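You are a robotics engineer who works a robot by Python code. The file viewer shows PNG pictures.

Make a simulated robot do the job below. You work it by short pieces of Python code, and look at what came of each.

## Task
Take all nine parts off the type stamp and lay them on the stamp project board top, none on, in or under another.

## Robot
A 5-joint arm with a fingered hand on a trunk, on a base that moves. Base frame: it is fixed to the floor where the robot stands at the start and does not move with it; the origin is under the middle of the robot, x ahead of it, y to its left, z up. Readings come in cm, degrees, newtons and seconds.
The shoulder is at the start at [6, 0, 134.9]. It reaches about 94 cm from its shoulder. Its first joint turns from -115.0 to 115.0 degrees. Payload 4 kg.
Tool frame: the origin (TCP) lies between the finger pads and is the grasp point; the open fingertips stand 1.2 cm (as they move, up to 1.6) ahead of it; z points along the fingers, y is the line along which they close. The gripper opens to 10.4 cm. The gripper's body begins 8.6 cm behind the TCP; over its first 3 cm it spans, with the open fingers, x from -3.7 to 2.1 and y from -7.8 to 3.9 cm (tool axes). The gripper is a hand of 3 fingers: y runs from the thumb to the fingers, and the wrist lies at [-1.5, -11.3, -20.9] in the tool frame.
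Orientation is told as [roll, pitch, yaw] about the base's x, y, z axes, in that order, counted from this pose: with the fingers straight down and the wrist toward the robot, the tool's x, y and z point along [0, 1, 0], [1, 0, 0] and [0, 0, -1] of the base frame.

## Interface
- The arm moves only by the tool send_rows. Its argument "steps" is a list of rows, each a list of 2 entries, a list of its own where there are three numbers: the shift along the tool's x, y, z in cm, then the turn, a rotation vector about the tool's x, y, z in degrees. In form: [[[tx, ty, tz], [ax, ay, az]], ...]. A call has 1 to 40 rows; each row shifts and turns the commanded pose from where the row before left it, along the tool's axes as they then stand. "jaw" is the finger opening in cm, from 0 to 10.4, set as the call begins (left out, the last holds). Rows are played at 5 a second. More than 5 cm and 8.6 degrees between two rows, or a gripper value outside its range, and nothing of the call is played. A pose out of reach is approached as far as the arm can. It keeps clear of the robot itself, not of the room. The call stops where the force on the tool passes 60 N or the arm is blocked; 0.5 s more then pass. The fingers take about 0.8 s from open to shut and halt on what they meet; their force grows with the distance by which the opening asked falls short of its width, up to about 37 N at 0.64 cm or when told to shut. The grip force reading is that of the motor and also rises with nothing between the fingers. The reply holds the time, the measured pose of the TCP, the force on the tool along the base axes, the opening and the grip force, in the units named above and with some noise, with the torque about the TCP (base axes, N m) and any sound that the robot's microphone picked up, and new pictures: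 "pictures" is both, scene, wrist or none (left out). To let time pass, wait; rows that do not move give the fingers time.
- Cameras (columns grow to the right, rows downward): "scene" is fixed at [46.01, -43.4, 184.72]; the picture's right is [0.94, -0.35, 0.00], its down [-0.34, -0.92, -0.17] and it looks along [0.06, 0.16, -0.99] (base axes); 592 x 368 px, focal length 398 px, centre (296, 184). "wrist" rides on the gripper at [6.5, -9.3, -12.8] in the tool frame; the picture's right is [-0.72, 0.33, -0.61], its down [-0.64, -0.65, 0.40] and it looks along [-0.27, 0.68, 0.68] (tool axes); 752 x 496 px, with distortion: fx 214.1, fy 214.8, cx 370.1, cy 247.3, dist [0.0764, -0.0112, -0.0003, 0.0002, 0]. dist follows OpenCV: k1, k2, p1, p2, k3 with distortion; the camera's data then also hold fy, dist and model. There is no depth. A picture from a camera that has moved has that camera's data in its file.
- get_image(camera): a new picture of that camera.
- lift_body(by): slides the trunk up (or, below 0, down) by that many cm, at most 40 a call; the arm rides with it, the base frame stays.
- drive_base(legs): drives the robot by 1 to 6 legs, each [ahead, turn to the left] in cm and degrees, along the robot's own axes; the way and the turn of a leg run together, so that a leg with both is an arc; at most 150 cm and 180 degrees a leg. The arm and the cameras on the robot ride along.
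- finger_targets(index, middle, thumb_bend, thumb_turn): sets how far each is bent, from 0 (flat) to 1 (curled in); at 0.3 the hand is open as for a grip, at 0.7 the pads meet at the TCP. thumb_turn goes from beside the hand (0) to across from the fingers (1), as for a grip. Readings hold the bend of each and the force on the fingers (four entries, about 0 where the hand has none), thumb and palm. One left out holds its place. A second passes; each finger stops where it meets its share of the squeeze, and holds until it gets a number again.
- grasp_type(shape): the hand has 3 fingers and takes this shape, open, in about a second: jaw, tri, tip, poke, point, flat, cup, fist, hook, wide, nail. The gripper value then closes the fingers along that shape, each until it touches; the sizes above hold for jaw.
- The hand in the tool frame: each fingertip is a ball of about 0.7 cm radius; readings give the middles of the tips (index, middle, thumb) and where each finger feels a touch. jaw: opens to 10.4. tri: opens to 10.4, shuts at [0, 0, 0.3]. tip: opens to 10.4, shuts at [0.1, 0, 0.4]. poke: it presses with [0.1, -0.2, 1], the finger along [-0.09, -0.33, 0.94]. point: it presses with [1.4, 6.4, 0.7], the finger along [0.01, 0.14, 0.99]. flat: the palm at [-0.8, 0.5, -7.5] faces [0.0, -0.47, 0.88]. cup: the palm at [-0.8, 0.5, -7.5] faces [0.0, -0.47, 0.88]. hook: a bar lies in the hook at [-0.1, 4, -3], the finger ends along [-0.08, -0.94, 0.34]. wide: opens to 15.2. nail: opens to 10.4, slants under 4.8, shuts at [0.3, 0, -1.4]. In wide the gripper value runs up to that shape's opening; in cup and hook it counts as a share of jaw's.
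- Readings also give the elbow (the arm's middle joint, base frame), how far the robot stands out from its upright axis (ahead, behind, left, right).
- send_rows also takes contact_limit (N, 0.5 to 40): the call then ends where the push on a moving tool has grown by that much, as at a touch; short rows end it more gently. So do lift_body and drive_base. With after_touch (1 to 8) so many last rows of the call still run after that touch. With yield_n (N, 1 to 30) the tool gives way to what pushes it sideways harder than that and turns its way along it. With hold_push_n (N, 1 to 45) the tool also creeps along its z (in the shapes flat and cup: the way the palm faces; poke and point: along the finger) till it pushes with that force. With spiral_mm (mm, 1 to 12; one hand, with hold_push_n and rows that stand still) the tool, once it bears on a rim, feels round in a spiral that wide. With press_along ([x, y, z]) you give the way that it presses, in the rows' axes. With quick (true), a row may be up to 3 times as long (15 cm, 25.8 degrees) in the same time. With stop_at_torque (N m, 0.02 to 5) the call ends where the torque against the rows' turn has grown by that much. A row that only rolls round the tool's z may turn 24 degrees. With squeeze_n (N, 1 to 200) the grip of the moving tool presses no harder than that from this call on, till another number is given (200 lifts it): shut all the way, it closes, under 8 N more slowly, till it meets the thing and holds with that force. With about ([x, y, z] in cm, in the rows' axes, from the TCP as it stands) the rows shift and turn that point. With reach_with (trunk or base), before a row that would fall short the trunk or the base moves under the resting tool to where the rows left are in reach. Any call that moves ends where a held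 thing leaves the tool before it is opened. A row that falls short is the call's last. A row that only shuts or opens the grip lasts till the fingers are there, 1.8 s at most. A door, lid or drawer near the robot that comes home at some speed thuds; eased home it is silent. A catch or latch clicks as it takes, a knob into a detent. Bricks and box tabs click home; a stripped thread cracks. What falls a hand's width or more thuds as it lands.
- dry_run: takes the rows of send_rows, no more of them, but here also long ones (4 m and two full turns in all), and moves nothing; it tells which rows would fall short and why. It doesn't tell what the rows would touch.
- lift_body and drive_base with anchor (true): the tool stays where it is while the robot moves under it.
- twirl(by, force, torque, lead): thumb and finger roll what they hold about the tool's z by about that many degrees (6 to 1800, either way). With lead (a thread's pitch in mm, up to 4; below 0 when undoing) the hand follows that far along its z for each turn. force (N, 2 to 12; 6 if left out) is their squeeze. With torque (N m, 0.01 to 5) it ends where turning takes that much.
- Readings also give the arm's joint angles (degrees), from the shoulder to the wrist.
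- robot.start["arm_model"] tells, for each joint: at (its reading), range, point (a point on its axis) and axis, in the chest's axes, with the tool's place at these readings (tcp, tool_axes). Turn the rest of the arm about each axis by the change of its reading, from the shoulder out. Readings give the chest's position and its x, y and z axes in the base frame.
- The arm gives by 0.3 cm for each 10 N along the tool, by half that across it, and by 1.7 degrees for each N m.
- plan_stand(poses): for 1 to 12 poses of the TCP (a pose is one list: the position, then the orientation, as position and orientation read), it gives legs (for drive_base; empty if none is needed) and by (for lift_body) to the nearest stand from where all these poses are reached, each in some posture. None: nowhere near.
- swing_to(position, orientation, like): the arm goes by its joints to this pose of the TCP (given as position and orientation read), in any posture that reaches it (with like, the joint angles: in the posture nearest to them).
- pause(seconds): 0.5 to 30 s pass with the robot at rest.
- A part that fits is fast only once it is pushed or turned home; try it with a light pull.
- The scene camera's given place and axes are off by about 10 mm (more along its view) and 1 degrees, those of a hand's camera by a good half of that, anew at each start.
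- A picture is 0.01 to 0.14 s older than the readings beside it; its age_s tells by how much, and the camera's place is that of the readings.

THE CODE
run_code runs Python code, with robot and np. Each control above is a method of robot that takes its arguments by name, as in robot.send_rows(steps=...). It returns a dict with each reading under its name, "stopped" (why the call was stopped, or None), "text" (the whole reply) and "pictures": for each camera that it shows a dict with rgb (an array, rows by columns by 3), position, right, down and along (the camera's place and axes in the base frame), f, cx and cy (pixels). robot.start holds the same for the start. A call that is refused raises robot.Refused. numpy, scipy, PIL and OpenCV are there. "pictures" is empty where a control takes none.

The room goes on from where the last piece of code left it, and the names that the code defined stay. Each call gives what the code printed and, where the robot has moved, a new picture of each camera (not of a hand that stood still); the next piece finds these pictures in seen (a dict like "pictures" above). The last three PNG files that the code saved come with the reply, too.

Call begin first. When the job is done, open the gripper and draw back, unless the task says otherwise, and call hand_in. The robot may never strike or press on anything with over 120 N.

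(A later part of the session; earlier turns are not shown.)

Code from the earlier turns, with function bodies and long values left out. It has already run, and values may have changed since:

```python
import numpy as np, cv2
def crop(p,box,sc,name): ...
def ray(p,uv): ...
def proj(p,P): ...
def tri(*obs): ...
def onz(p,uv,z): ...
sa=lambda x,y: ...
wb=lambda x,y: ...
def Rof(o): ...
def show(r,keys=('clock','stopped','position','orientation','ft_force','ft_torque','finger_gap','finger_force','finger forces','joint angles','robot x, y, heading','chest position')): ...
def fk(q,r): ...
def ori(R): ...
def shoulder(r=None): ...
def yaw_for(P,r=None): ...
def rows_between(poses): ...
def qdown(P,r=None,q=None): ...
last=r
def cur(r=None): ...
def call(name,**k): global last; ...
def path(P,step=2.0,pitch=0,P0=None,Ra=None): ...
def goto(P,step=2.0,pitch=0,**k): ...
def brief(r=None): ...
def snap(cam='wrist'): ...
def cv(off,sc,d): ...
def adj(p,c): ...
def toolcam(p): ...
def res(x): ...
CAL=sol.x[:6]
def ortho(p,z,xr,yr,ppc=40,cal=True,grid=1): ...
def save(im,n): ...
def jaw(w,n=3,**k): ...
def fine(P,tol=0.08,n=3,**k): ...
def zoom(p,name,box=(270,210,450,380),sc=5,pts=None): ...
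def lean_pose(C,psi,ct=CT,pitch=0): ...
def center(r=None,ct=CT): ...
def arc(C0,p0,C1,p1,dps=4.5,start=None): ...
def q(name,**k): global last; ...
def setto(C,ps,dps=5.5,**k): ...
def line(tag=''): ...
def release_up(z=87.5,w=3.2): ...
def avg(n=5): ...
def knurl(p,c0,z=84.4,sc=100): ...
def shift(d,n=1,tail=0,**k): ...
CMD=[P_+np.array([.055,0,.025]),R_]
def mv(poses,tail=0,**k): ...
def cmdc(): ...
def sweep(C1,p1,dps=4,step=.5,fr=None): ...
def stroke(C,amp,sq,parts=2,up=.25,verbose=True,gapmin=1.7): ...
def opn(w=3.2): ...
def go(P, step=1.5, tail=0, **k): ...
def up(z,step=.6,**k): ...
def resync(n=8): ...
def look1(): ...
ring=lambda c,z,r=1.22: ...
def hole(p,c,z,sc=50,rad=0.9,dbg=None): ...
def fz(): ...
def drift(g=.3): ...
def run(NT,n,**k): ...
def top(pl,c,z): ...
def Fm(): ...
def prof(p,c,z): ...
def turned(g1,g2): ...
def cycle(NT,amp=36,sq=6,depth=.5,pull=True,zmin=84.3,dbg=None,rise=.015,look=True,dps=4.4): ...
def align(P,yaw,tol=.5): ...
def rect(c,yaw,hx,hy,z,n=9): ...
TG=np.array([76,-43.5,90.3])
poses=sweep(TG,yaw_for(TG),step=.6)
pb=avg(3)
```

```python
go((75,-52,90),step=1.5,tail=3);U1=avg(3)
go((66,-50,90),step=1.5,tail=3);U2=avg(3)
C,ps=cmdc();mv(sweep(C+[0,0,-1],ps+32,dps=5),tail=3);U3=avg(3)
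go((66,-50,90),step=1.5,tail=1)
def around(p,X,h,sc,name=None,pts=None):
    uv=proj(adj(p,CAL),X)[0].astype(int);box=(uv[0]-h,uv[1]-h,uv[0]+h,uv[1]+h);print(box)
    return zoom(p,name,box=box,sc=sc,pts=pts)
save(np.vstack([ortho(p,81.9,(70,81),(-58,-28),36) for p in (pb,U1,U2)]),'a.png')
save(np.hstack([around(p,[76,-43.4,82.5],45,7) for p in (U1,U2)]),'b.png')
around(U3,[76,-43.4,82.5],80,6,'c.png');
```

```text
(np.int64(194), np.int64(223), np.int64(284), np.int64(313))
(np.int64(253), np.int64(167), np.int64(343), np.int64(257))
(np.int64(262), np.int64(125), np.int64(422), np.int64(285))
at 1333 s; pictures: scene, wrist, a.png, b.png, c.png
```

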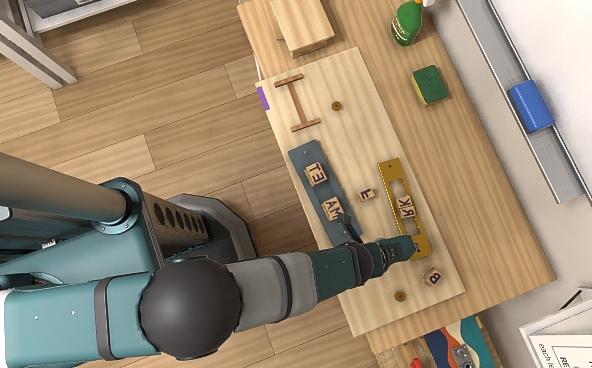

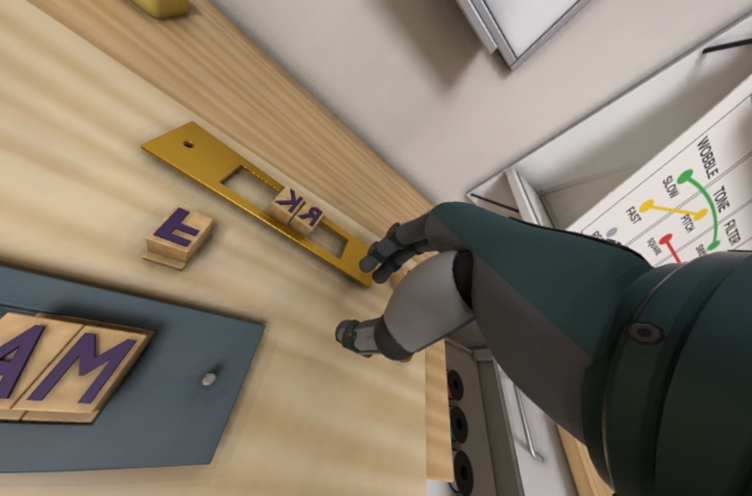

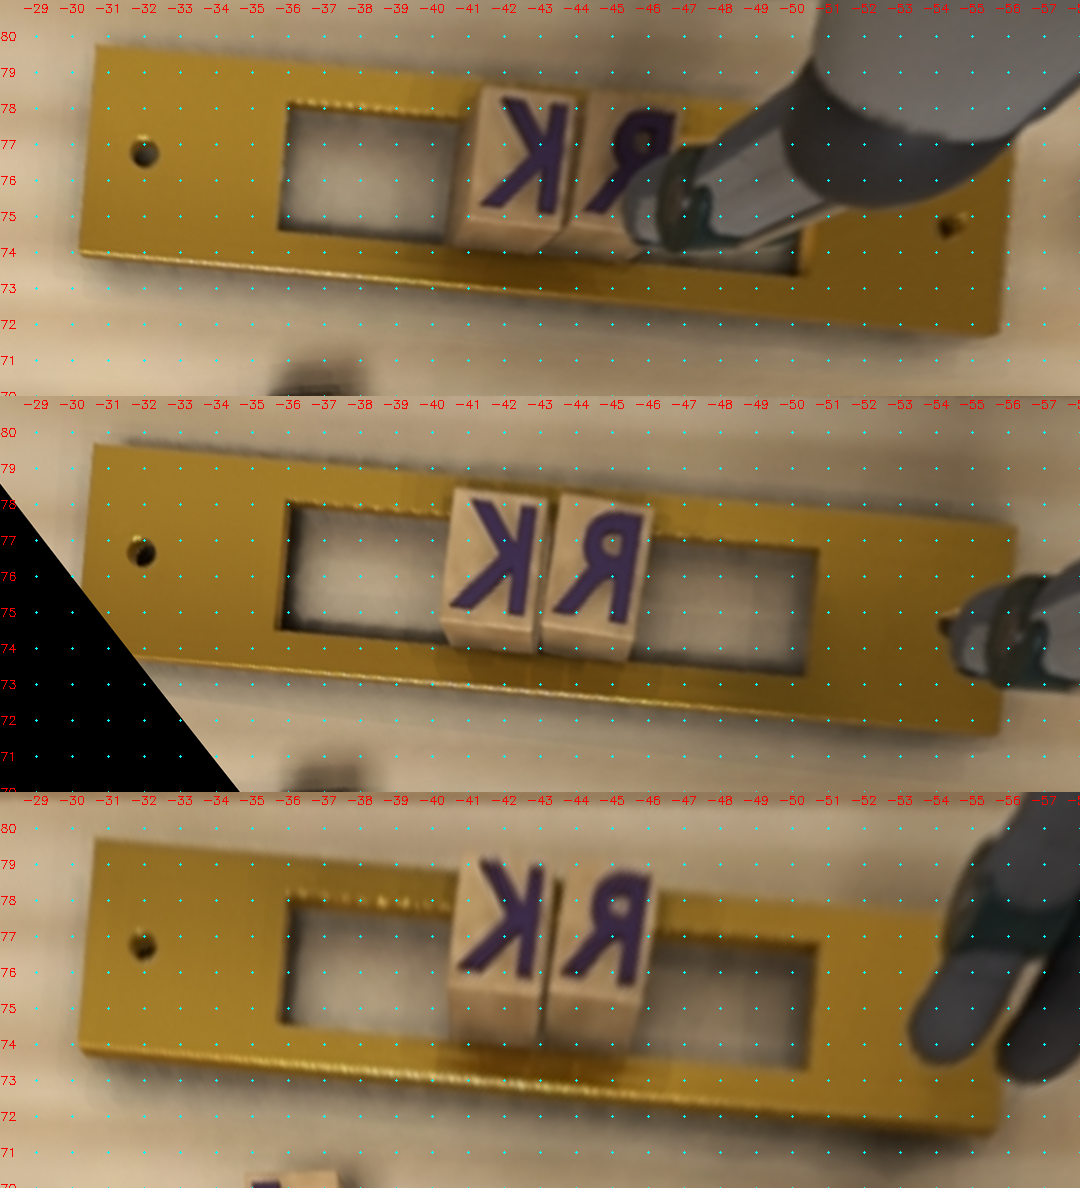

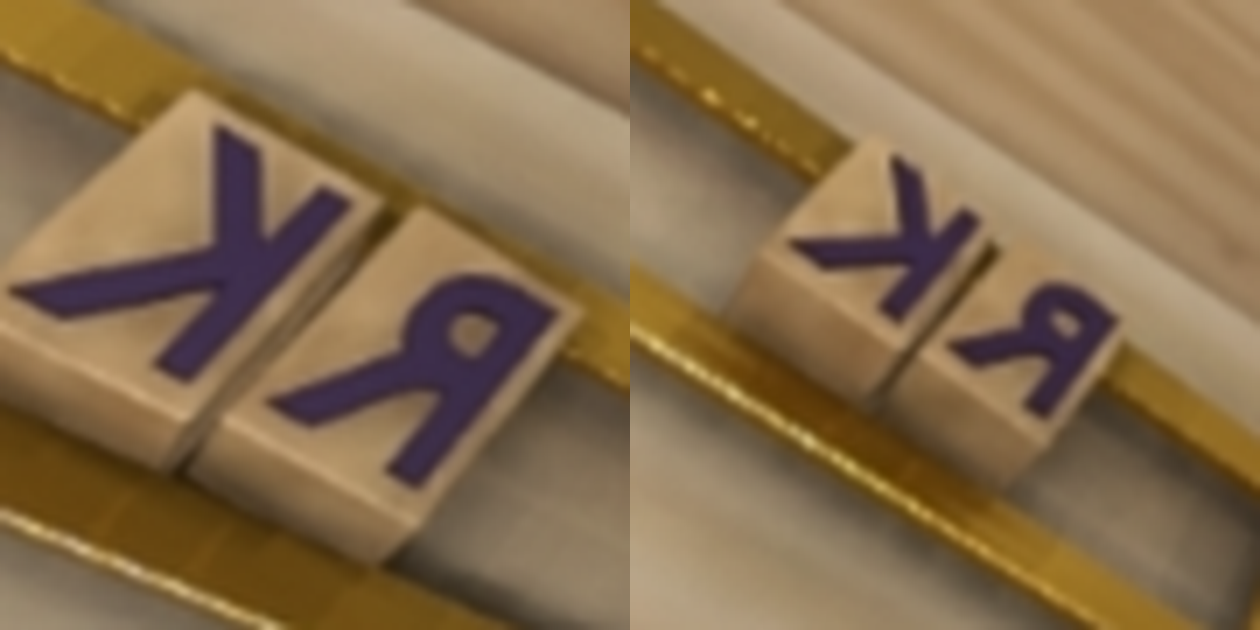

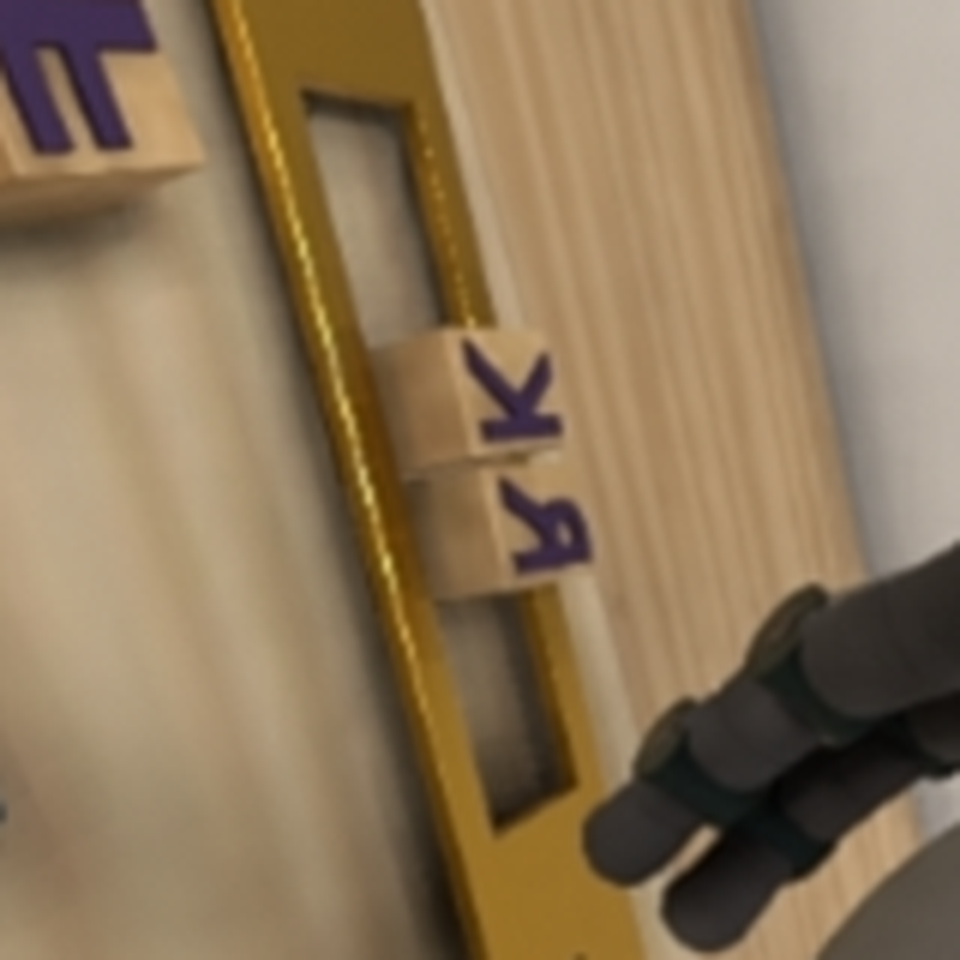

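```python
PC=np.array([75.72,-43.2])
mv([],tail=3,jaw=7.0)
go((*PC,88),step=1.5);print(resync(8),yaw_for(PC))
go((*PC,83.3),step=.6,tail=2);line();drift(.4)
up(81.7,step=.12,contact_limit=3);line('touch')
mv([],tail=3,hold_push_n=3);line('press')
mv([],tail=6,jaw=0,squeeze_n=8,hold_push_n=3);line('shut');print(last['fingertips'])
mv([],tail=4,jaw=0,squeeze_n=18,hold_push_n=3);line('shut');print(last['fingertips'])
pa=snap();zoom(pa,'a.png',box=(280,220,430,400),sc=5)
```

```text
[-0.07  0.11  0.15] -5.720440558422448
 t1345.3 C[ 75.8  -43.05  83.28] psi-5.9 F[0.01, -0.35, 0.0] T[0.02, -0.04, 0.02] gap6.99 ff[0.1, 0.1, 0.0] touchNone 
touch t1348.8 C[ 75.83 -43.15  82.1 ] psi-5.7 F[0.6, 0.9, 1.9] T[-0.07, -0.08, 0.01] gap7.04 ff[0.1, 2.6, 0.0] touch[None, [-1.22, 4.16, 1.16], None] stopped in row 14: the force on the tool changed by as much as was ask
press t1349.7 C[ 75.73 -43.26  82.12] psi-5.7 F[0.17, 0.76, 3.06] T[0.0, -0.09, 0.02] gap7.08 ff[0.0, 2.2, 0.0] touch[None, [-1.22, 4.3, 1.22], None] 
shut t1351.4 C[ 75.83 -43.24  82.09] psi-5.8 F[0.16, 0.1, 2.97] T[0.0, 0.05, 0.01] gap5.37 ff[3.6, 5.2, 9.0] touch[[0.76, 2.78, 0.41], [-0.89, 3.03, 0.5], [0.12, -3.25, 0.45]] 
[[0.81, 3.39, 0.43], [-0.81, 3.44, 0.38], [-0.03, -3.51, 0.32]]
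shut t1352.4 C[ 75.85 -43.24  82.11] psi-5.9 F[0.28, -0.48, 3.06] T[0.0, -0.04, -0.01] gap5.08 ff[8.8, 10.3, 18.1] touch[[0.85, 2.79, 0.58], [-0.91, 2.9, 0.54], [0.07, -3.13, 0.35]] 
[[0.93, 3.18, 0.43], [-0.9, 3.34, 0.38], [-0.03, -3.51, 0.32]]
at 1352 s; pictures: scene, wrist, a.png
```

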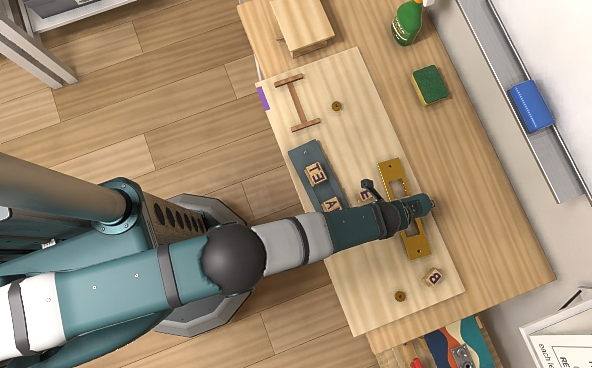

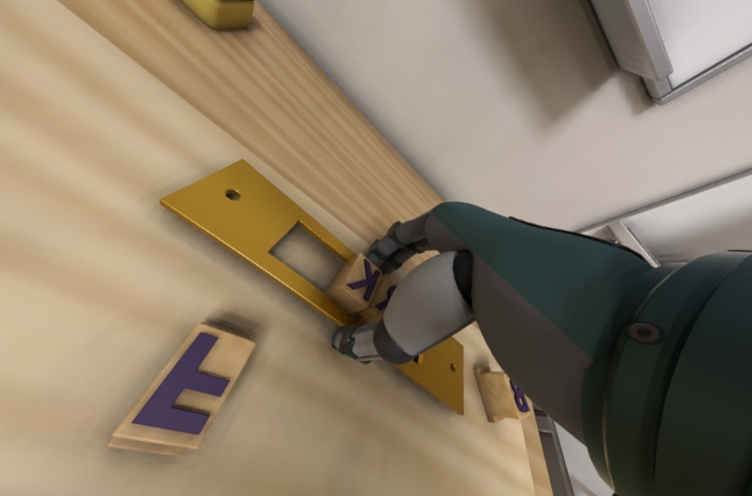

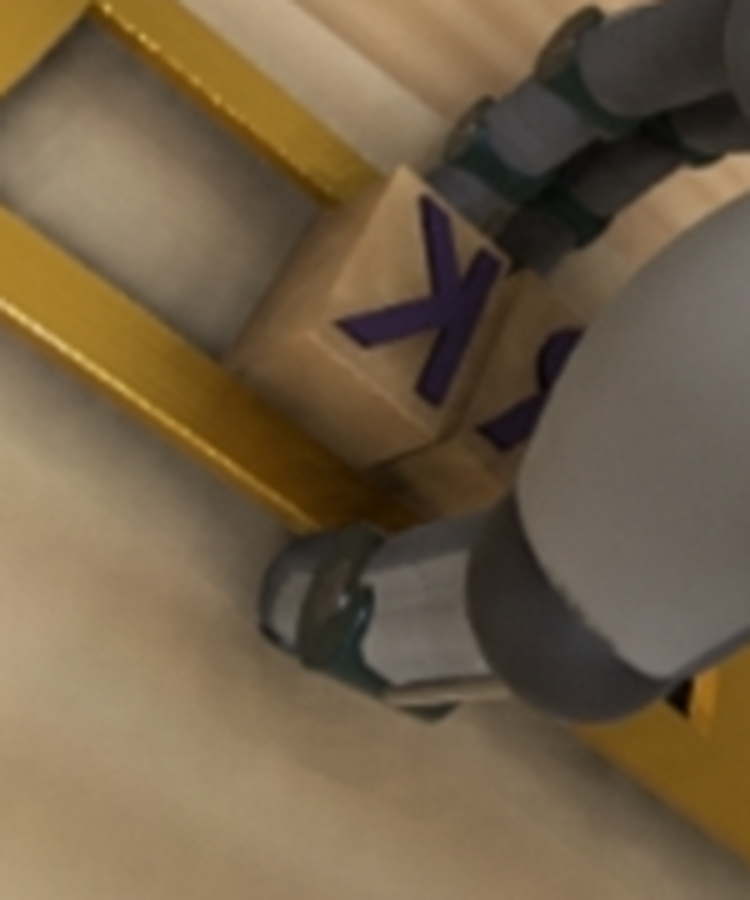

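```python
for k in range(5):
    up(CMD[0][2]+.3,step=.1,tail=2);line('lift')
    if last['stopped'] or fz()<-6.5 or np.linalg.norm(Fm()[:2])>3.5:break
pb=snap();zoom(pb,'a.png',box=(120,150,480,450),sc=3)
```

```text
lift t1353.5 C[ 75.75 -43.22  82.17] psi-5.9 F[-0.03, 0.54, -2.38] T[0.03, -0.03, 0.01] gap5.03 ff[8.3, 8.5, 16.7] touch[[0.82, 2.77, 0.45], [-0.78, 2.84, 0.35], [-0.06, -3.07, 0.23]] 
lift t1354.6 C[ 75.81 -43.21  82.42] psi-5.9 F[-0.35, -0.36, -3.88] T[-0.02, -0.02, 0.04] gap5.01 ff[8.2, 8.5, 16.6] touch[[0.76, 2.77, 0.35], [-0.78, 2.77, 0.43], [0.0, -2.99, 0.28]] 
lift t1355.7 C[ 75.72 -43.3   82.86] psi-5.9 F[-0.38, -0.25, -4.38] T[-0.05, 0.02, -0.01] gap5.01 ff[8.2, 8.4, 16.6] touch[[0.81, 2.83, 0.41], [-0.8, 2.83, 0.35], [0.0, -3.04, 0.32]] 
lift t1356.8 C[ 75.83 -43.21  83.21] psi-5.8 F[0.14, 0.24, -3.78] T[-0.03, 0.02, -0.01] gap5.01 ff[8.3, 8.4, 16.6] touch[[0.83, 2.87, 0.39], [-0.71, 2.81, 0.37], [0.02, -3.07, 0.21]] 
lift t1357.9 C[ 75.74 -43.35  83.61] psi-5.9 F[-0.32, -0.08, -3.46] T[0.01, 0.0, 0.0] gap5.01 ff[8.2, 8.5, 16.5] touch[[0.79, 2.82, 0.39], [-0.83, 2.84, 0.43], [0.01, -2.96, 0.29]]
at 1358 s; pictures: scene, wrist, a.png
```

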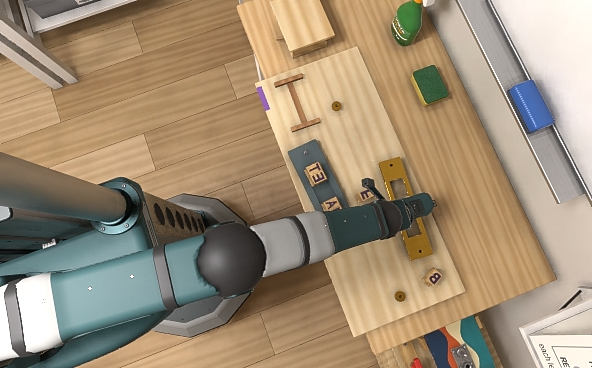

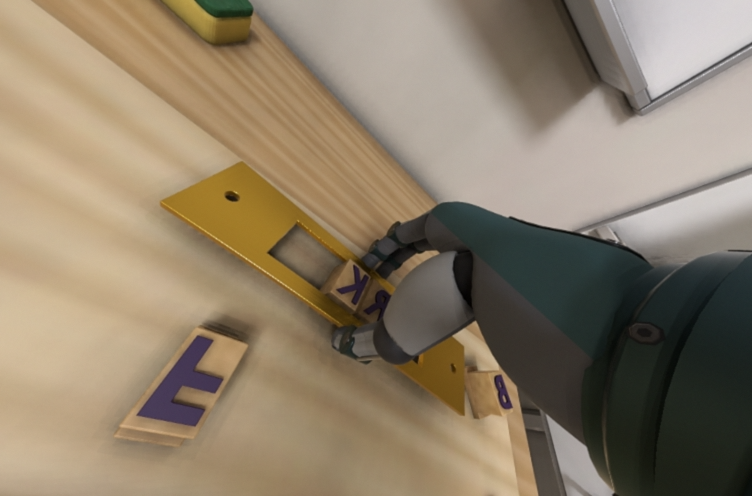

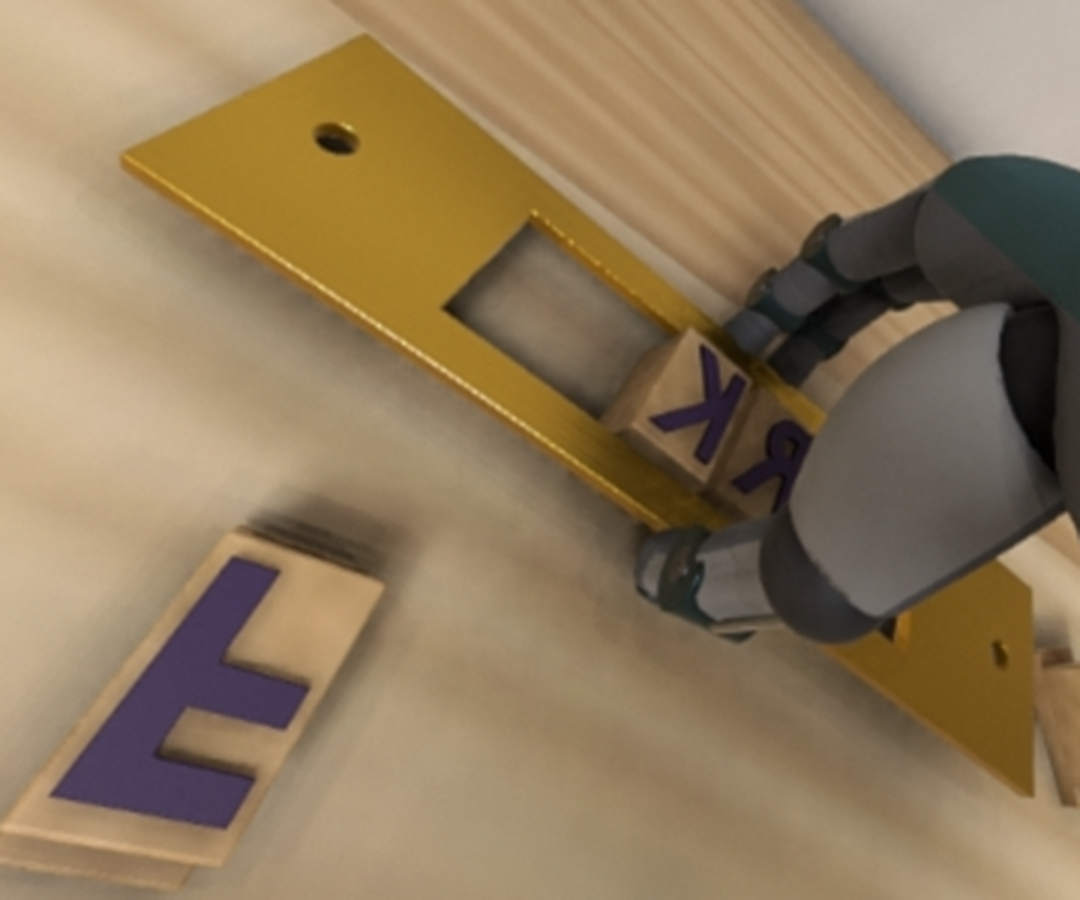

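```python
pb=avg(3)
save(np.hstack([ortho(p,83.85,(72,80),(-47,-39),50) for p in (U1,pa,pb)]),'a.png')
```

```text
at 1358 s; pictures: a.png
```

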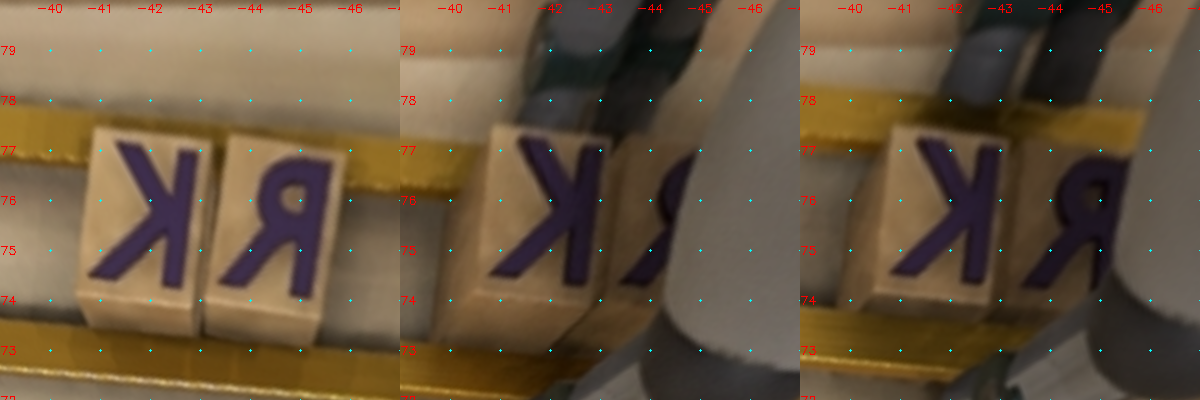

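```python
up(85,step=.12,tail=1);line()
up(87,step=.25,tail=2);line()
q('drive_base',legs=[[-10,0]],contact_limit=10);CMD[:]=cur();line();print(last['robot x, y, heading'])
go((77,-24,87),step=.6,tail=2);line();drift(.6)
go((77,-24,83.2),step=.4,tail=2);line()
pb=snap();zoom(pb,'a.png',box=(120,150,480,450),sc=3)
```

```text
t1360.7 C[ 75.82 -43.43  84.87] psi-5.8 F[0.1, -0.1, -3.4] T[-0.01, 0.03, 0.02] gap5.01 ff[8.2, 8.4, 16.6] touch[[0.78, 2.79, 0.44], [-0.84, 2.83, 0.41], [0.04, -3.01, 0.23]] 
 t1362.8 C[ 75.77 -43.13  86.83] psi-5.8 F[-0.1, -0.02, -4.42] T[0.02, 0.0, 0.02] gap5.01 ff[8.1, 8.4, 16.5] touch[[0.85, 2.81, 0.42], [-0.85, 2.75, 0.45], [-0.04, -3.05, 0.26]] 
 t1365.2 C[ 75.86 -33.43  86.88] psi-5.8 F[0.2, 0.5, -2.6] T[-0.02, -0.03, 0.02] gap5.01 ff[8.2, 8.4, 16.6] touch[[0.78, 2.83, 0.43], [-0.81, 2.82, 0.45], [-0.02, -2.99, 0.27]] 
[3.52, -21.84, -90.5]
 t1369.1 C[ 76.97 -24.06  87.12] psi1.7 F[0.27, 0.66, -4.12] T[-0.07, -0.01, -0.01] gap5.01 ff[8.3, 8.3, 16.6] touch[[0.85, 2.91, 0.46], [-0.76, 2.77, 0.39], [-0.04, -2.96, 0.28]] 
 t1371.6 C[ 76.98 -24.03  83.3 ] psi1.7 F[0.28, -0.26, -3.66] T[-0.01, 0.02, 0.02] gap5.01 ff[8.2, 8.5, 16.6] touch[[0.77, 2.79, 0.4], [-0.84, 2.87, 0.44], [0.06, -3.02, 0.26]]
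at 1372 s; pictures: scene, wrist, a.png
```

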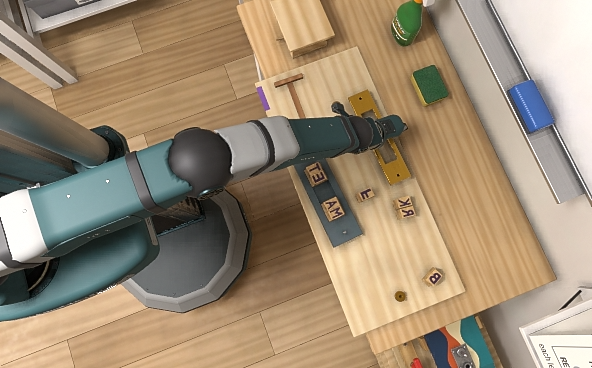

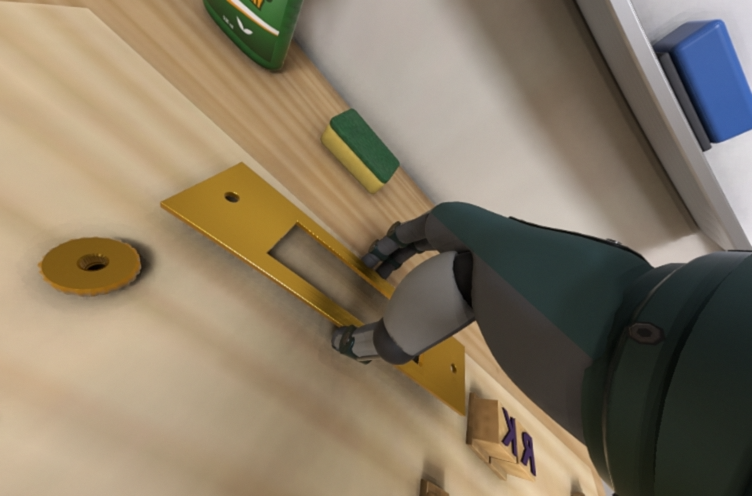

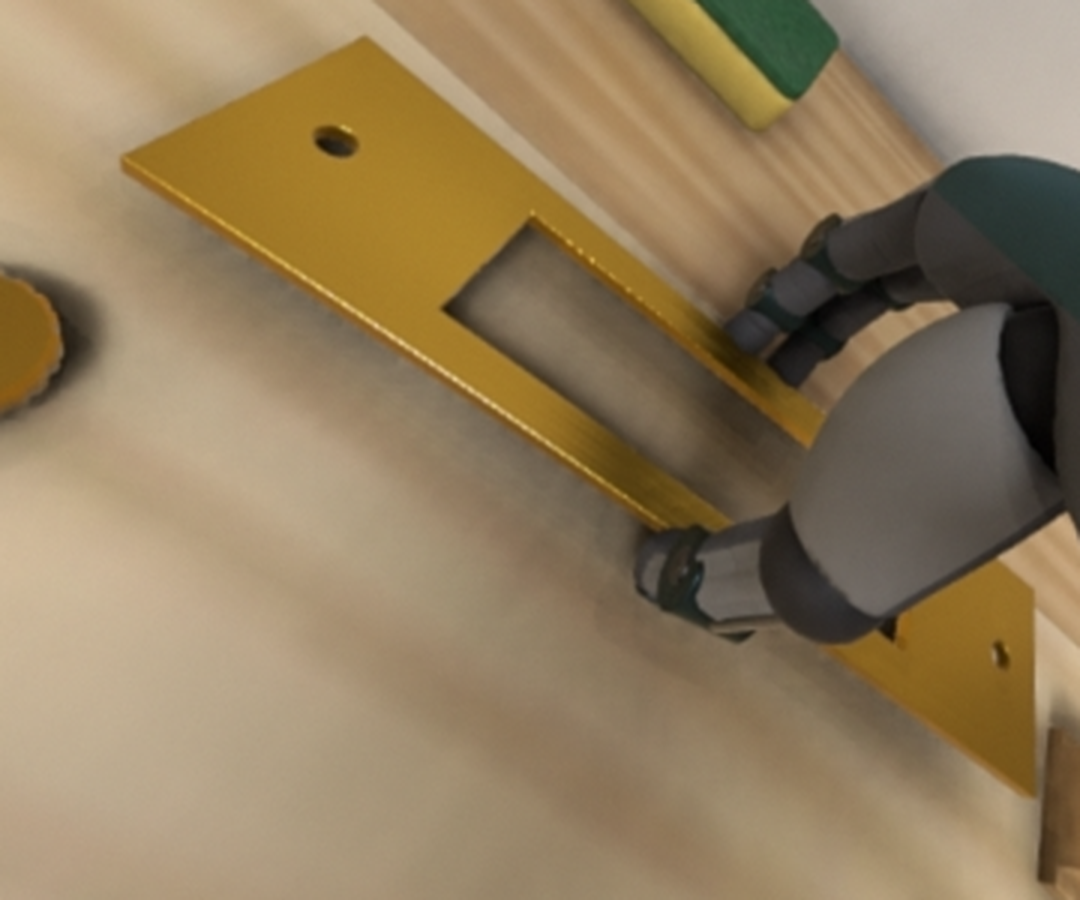

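```python
C,ps=cmdc();mv(sweep(C,ps-3.2,dps=.8),tail=1)
for k in range(10):
    up(CMD[0][2]-.2,step=.1,tail=2);line('down')
    if fz()>-.8 or last['stopped']:break
mv([],tail=5,jaw=0,squeeze_n=5);line('ease')
if not last['stopped']: mv([],tail=5,jaw=0,squeeze_n=2);line('ease')
mv([],tail=4,jaw=6.8);line('open')
up(89,step=.6,tail=2);drift(.8)
pb=snap();zoom(pb,'a.png',box=(120,150,480,450),sc=3)
```

```text
down t1373.9 C[ 76.99 -24.08  83.03] psi-1.5 F[0.2, 0.27, -4.24] T[0.03, 0.02, -0.05] gap5.0 ff[8.3, 9.6, 17.9] touch[[0.78, 2.71, 0.4], [-0.75, 2.84, 0.47], [0.03, -3.0, 0.26]] 
down t1375.0 C[ 76.98 -24.05  82.79] psi-1.5 F[0.0, -0.04, -3.79] T[-0.02, -0.03, 0.0] gap5.0 ff[8.3, 9.6, 17.9] touch[[0.84, 2.73, 0.36], [-0.87, 2.81, 0.41], [0.0, -3.01, 0.39]] 
down t1376.1 C[ 77.07 -24.14  82.76] psi-1.5 F[0.02, -0.26, -4.08] T[-0.04, -0.02, -0.03] gap5.0 ff[8.4, 9.4, 17.8] touch[[0.8, 2.73, 0.36], [-0.84, 2.85, 0.44], [0.02, -3.03, 0.32]] 
down t1377.2 C[ 77.03 -23.88  82.5 ] psi-1.4 F[-0.06, 0.19, -3.94] T[0.02, 0.0, -0.02] gap4.99 ff[8.6, 9.7, 18.4] touch[[0.81, 2.8, 0.38], [-0.84, 2.77, 0.37], [0.09, -3.0, 0.28]] 
down t1378.3 C[ 77.05 -23.98  82.15] psi-1.4 F[0.18, -0.22, -3.9] T[-0.02, -0.01, -0.03] gap4.99 ff[8.7, 9.7, 18.4] touch[[0.83, 2.77, 0.39], [-0.82, 2.77, 0.45], [0.04, -3.03, 0.26]] 
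down t1379.4 C[ 77.05 -23.88  82.13] psi-1.3 F[0.43, 0.44, -0.38] T[-0.04, -0.12, 0.01] gap4.99 ff[8.9, 12.9, 18.2] touch[[0.78, 2.81, 0.4], [-0.95, 2.83, 0.57], [0.09, -2.96, 0.37]] 
ease t1380.7 C[ 77.02 -23.9   82.13] psi-1.3 F[-0.45, 0.39, -0.69] T[-0.03, -0.08, 0.02] gap5.35 ff[2.3, 6.5, 5.9] touch[[0.9, 2.73, 0.39], [-0.94, 2.97, 0.7], [0.03, -3.1, 0.29]] 
ease t1381.7 C[ 76.96 -23.95  82.16] psi-1.3 F[-0.88, -0.13, -0.79] T[-0.06, 0.03, -0.02] gap5.21 ff[0.3, 0.6, 1.8] touch[[0.78, 2.69, 0.86], [-0.73, 2.77, 0.72], [-0.05, -3.03, 0.8]] 
open t1383.7 C[ 76.99 -23.94  82.16] psi-1.3 F[-0.19, -0.02, 0.43] T[-0.02, 0.01, -0.02] gap6.95 ff[0.1, 0.1, 0.0] touchNone
at 1387 s; pictures: scene, wrist, a.png
```

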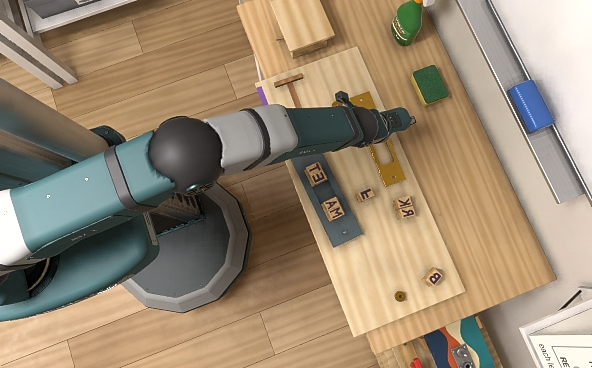

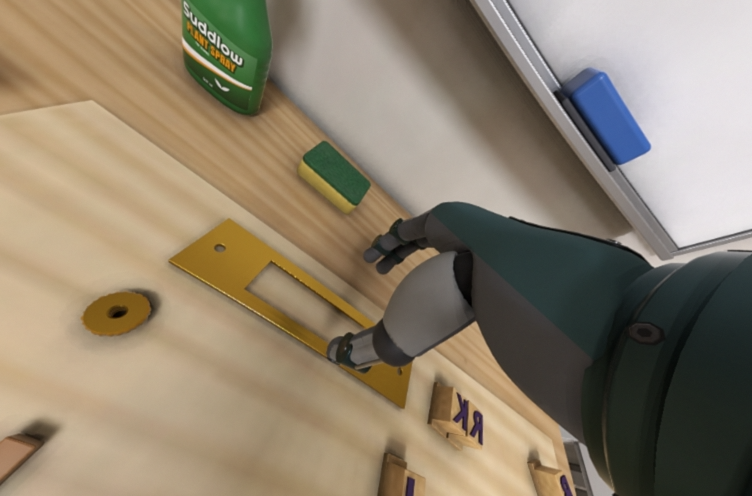

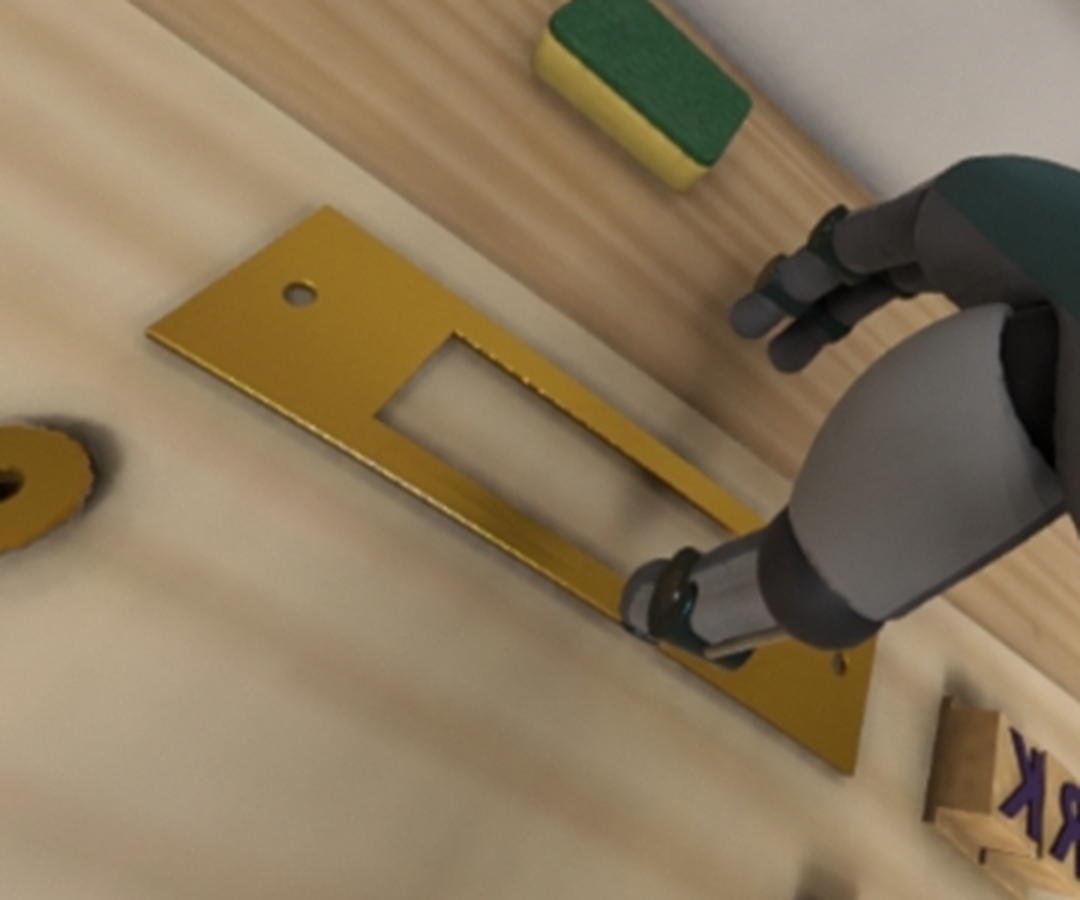

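```python
go((66,-28,91),step=2,tail=1)
align([57.98,-27.46],4.2)
q('grasp_type',shape='tip');mv([],tail=3,jaw=4.5)
go((65,-38,89.5),step=2,tail=3);V2=avg(3)
go((58,-38,89),step=2,tail=3);V6=avg(3)
ims=[]
for p in (V2,V6):
    im=ortho(p,85.15,(53,64),(-44,-20),45)
    for o in (6,3.6,-3.6,-6):
        c=np.array([58.33-o*np.sin(np.radians(4.2)),-32.25+o*np.cos(np.radians(4.2))])
        for x,y,_ in rect(c,4.2,1.7,1.2,0,2): cv2.circle(im,(int((-20-y)*45),int((64-x)*45)),3,(255,0,0),-1)
    ims.append(im)
save(np.vstack(ims),'a.png')
```

```text
yaw there 4.5402316532641205 [3.67, -27.4, -90.2]
at 1396 s; pictures: scene, wrist, a.png
```

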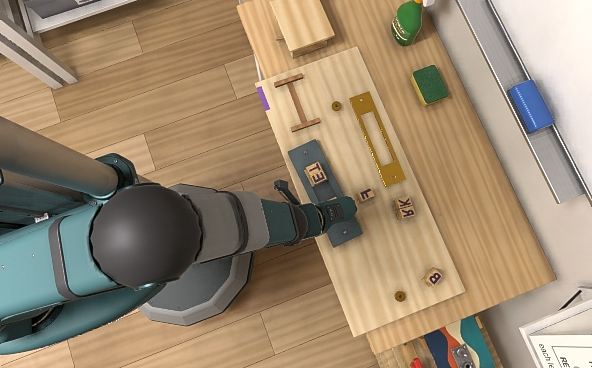

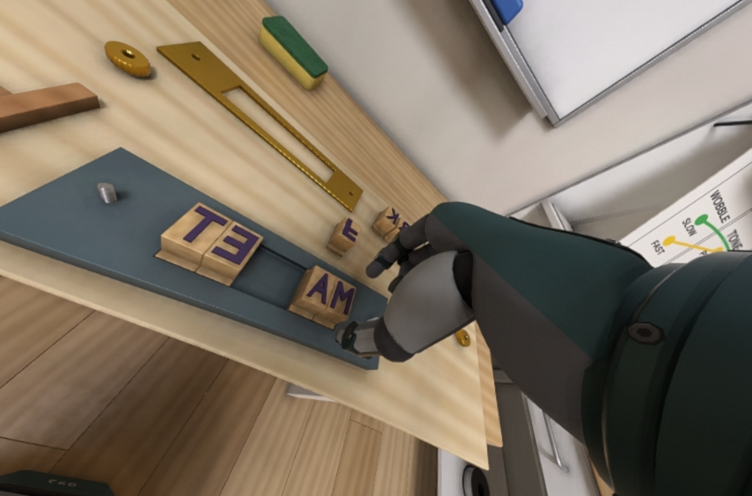

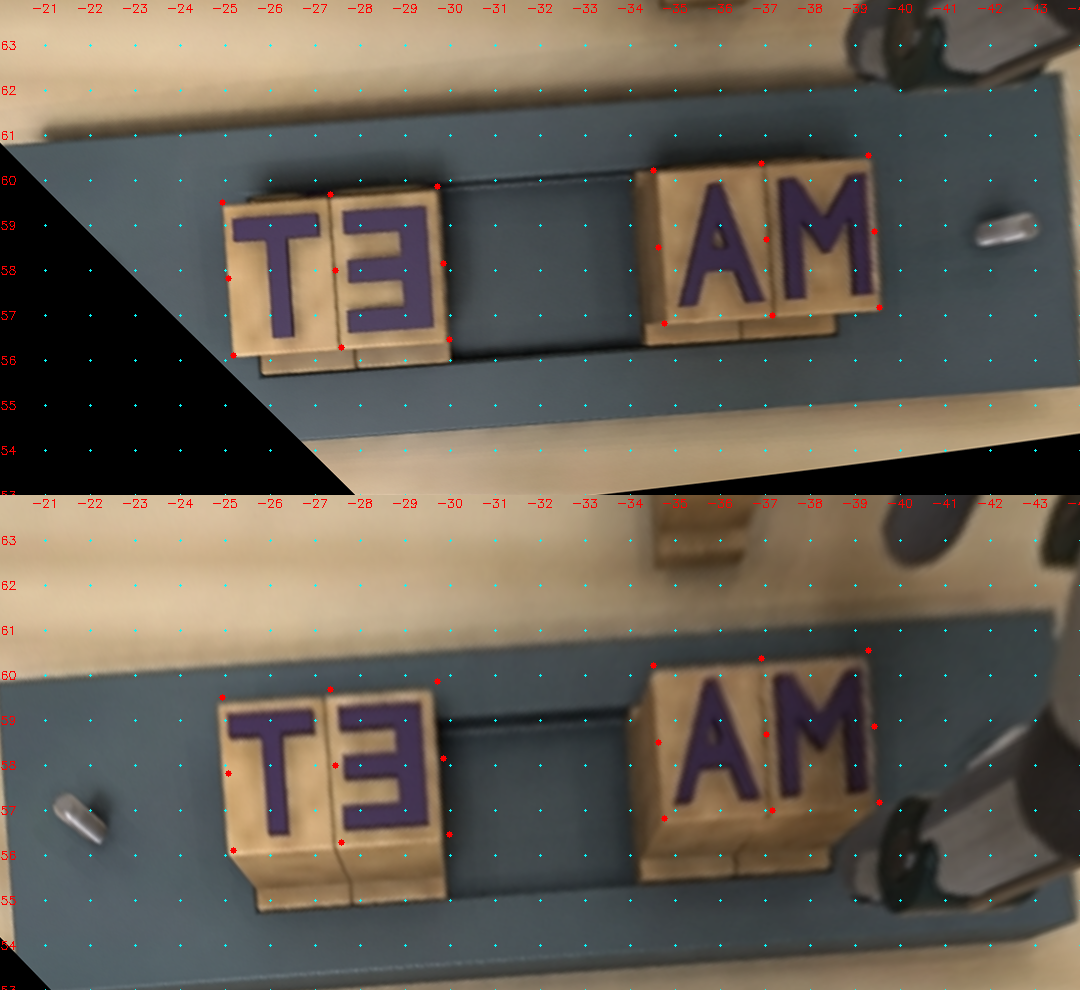

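```python
def LP(o): return np.array([58.33-o*np.sin(np.radians(4.2)),-32.25+o*np.cos(np.radians(4.2))])
def pick(XY,z,ps=None):
    go((*XY,z+4),step=1.5,tail=2,jaw=4.5);drift(.6)
    ps=yaw_for(XY) if ps is None else ps
    mv(sweep((*XY,z+2),ps,step=.7),tail=2);drift(.4)
    up(z,step=.3,contact_limit=3);line('at')
    if last['stopped']: return False
    mv([],tail=5,jaw=0,squeeze_n=8);line('shut')
    if not 2.6<last['finger_gap']<3.6: return False
    up(CMD[0][2]+1.2,step=.15,tail=2);line('lift')
    if last['stopped'] or np.linalg.norm(Fm())>3.5: return False
    up(z+5,step=.6,tail=2);line('up')
    return not last['stopped']
def place(XY,z):
    go((*XY,CMD[0][2]),step=1.2,tail=2);drift(.6)
    if last['stopped']: line('carry');return False
    go((*XY,z+.9),step=.7,tail=2);drift(.4)
    up(z-.6,step=.1,contact_limit=2.5);line('touch')
    if not last['stopped'] or cur()[0][2]>z+.45: return False
    mv([],tail=3,jaw=0,squeeze_n=3)
    mv([],tail=3,jaw=4.6);line('open')
    up(89,step=.7,tail=2);drift(.7)
    return True
ok=pick(LP(3.6),84.7);pa=snap()
if ok: ok=place((68,-28.5),83.35)
print(ok);pb=snap()
save(np.hstack([zoom(p,None,box=(260,220,430,380),sc=4) for p in (pa,pb)]),'a.png')
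```

```text
at t1401.0 C[ 58.08 -28.72  84.72] psi3.2 F[1.1, 0.2, -1.0] T[0.0, 0.0, -0.05] gap4.45 ff[0.1, 0.1, 0.0] touchNone 
shut t1403.1 C[ 58.19 -28.65  84.81] psi3.1 F[1.09, 0.17, 0.18] T[0.02, -0.03, 0.0] gap2.83 ff[8.6, 0.0, 6.9] touch[[-0.03, 1.62, 0.43], None, [0.05, -1.79, 0.36]] 
lift t1405.6 C[ 57.94 -28.73  85.95] psi3.1 F[-0.3, -0.34, 0.04] T[-0.03, 0.01, -0.01] gap2.77 ff[7.5, 0.0, 7.5] touch[[-0.01, 1.47, 0.45], None, [0.03, -1.93, 0.3]] 
up t1407.5 C[ 58.12 -28.65  89.58] psi3.1 F[-0.07, -0.07, -0.45] T[0.01, 0.03, -0.02] gap2.77 ff[7.5, 0.1, 7.6] touch[[-0.07, 1.52, 0.39], None, [0.03, -1.91, 0.3]] 
touch t1414.8 C[ 68.12 -28.42  83.43] psi3.0 F[0.2, -0.6, 1.6] T[0.0, 0.03, 0.02] gap2.89 ff[8.1, 0.1, 8.2] touch[[0.03, 1.5, 0.41], None, [0.03, -1.78, 0.36]] stopped in row 12: the force on the tool changed by as much as was ask
open t1417.2 C[ 68.   -28.4   83.44] psi3.0 F[-0.31, 0.1, 0.03] T[0.02, -0.01, -0.02] gap4.65 ff[0.1, 0.0, 0.0] touchNone 
True
at 1419 s; pictures: scene, wrist, a.png
```

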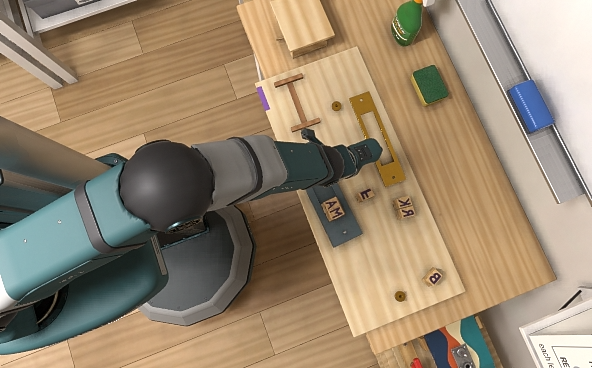

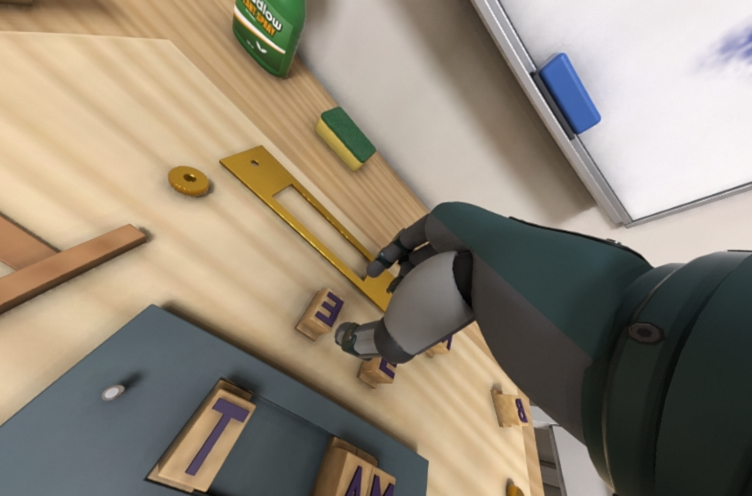

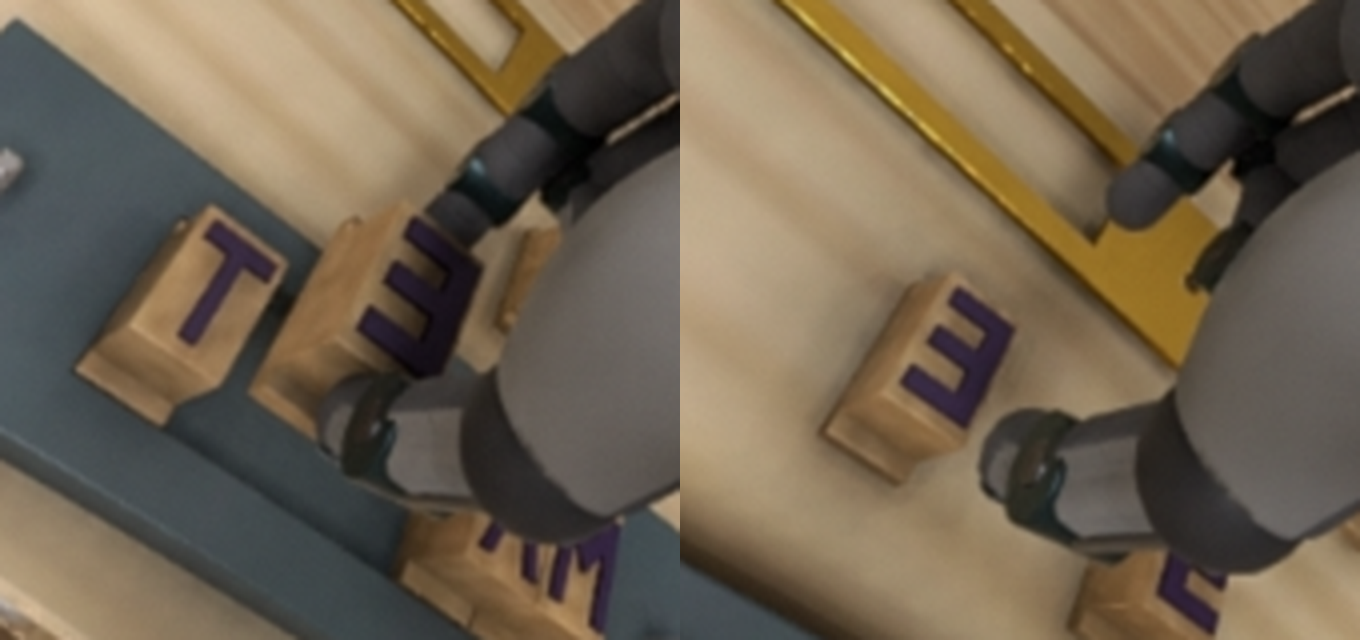

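```python
ok=pick(LP(6)+[0,-.08],84.7,ps=4.6);pa=snap()
if ok: ok=place((68,-21.5),83.38)
print(ok);pb=snap()
if ok:
    up(91,tail=1)
    align(LP(-4.8),4.2)
    go((62,-44,90),step=2,tail=3);V2=avg(3);drift(.6)
    im=ortho(V2,85.15,(53,64),(-44,-30),45)
    for o in (-3.6,-6):
        for x,y,_ in rect(LP(o),4.2,1.7,1.2,0,2): cv2.circle(im,(int((-30-y)*45),int((64-x)*45)),3,(255,0,0),-1)
    save(im,'b.png')
save(np.hstack([zoom(p,None,box=(260,220,430,380),sc=4) for p in (pa,pb)]),'a.png')
```

```text
at t1424.2 C[ 57.95 -26.27  84.74] psi4.7 F[-0.3, 0.2, -0.4] T[0.0, 0.02, 0.02] gap4.5 ff[0.0, 0.1, 0.1] touchNone 
shut t1426.3 C[ 58.17 -26.31  84.84] psi4.6 F[1.27, 0.08, 0.35] T[0.01, -0.07, 0.0] gap2.85 ff[8.9, 0.1, 6.3] touch[[-0.04, 1.53, 0.43], None, [-0.04, -1.8, 0.28]] 
lift t1428.6 C[ 58.   -26.23  85.95] psi4.7 F[-0.28, -0.24, -0.52] T[0.0, 0.0, -0.01] gap2.8 ff[8.1, 0.0, 8.1] touch[[0.02, 1.45, 0.48], None, [-0.03, -1.85, 0.3]] 
up t1430.5 C[ 57.92 -26.25  89.59] psi4.7 F[-0.25, -0.29, 0.21] T[0.0, 0.0, 0.06] gap2.8 ff[8.1, 0.0, 8.1] touch[[0.05, 1.59, 0.41], None, [0.0, -1.92, 0.32]] 
touch t1437.7 C[ 68.21 -21.46  83.47] psi8.8 F[0.8, 0.9, 0.7] T[-0.02, 0.02, -0.01] gap2.81 ff[8.1, 0.0, 8.1] touch[[-0.03, 1.53, 0.43], None, [-0.08, -1.96, 0.25]] stopped in row 10: the force on the tool changed by as much as was ask
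open t1440.1 C[ 68.07 -21.51  83.51] psi8.8 F[0.04, -0.03, 0.48] T[0.0, 0.01, -0.01] gap4.74 ff[0.0, 0.0, 0.0] touchNone 
True
yaw there 4.229372831504759 [3.8, -36.43, -90.3]
at 1447 s; pictures: scene, wrist, b.png, a.png
```

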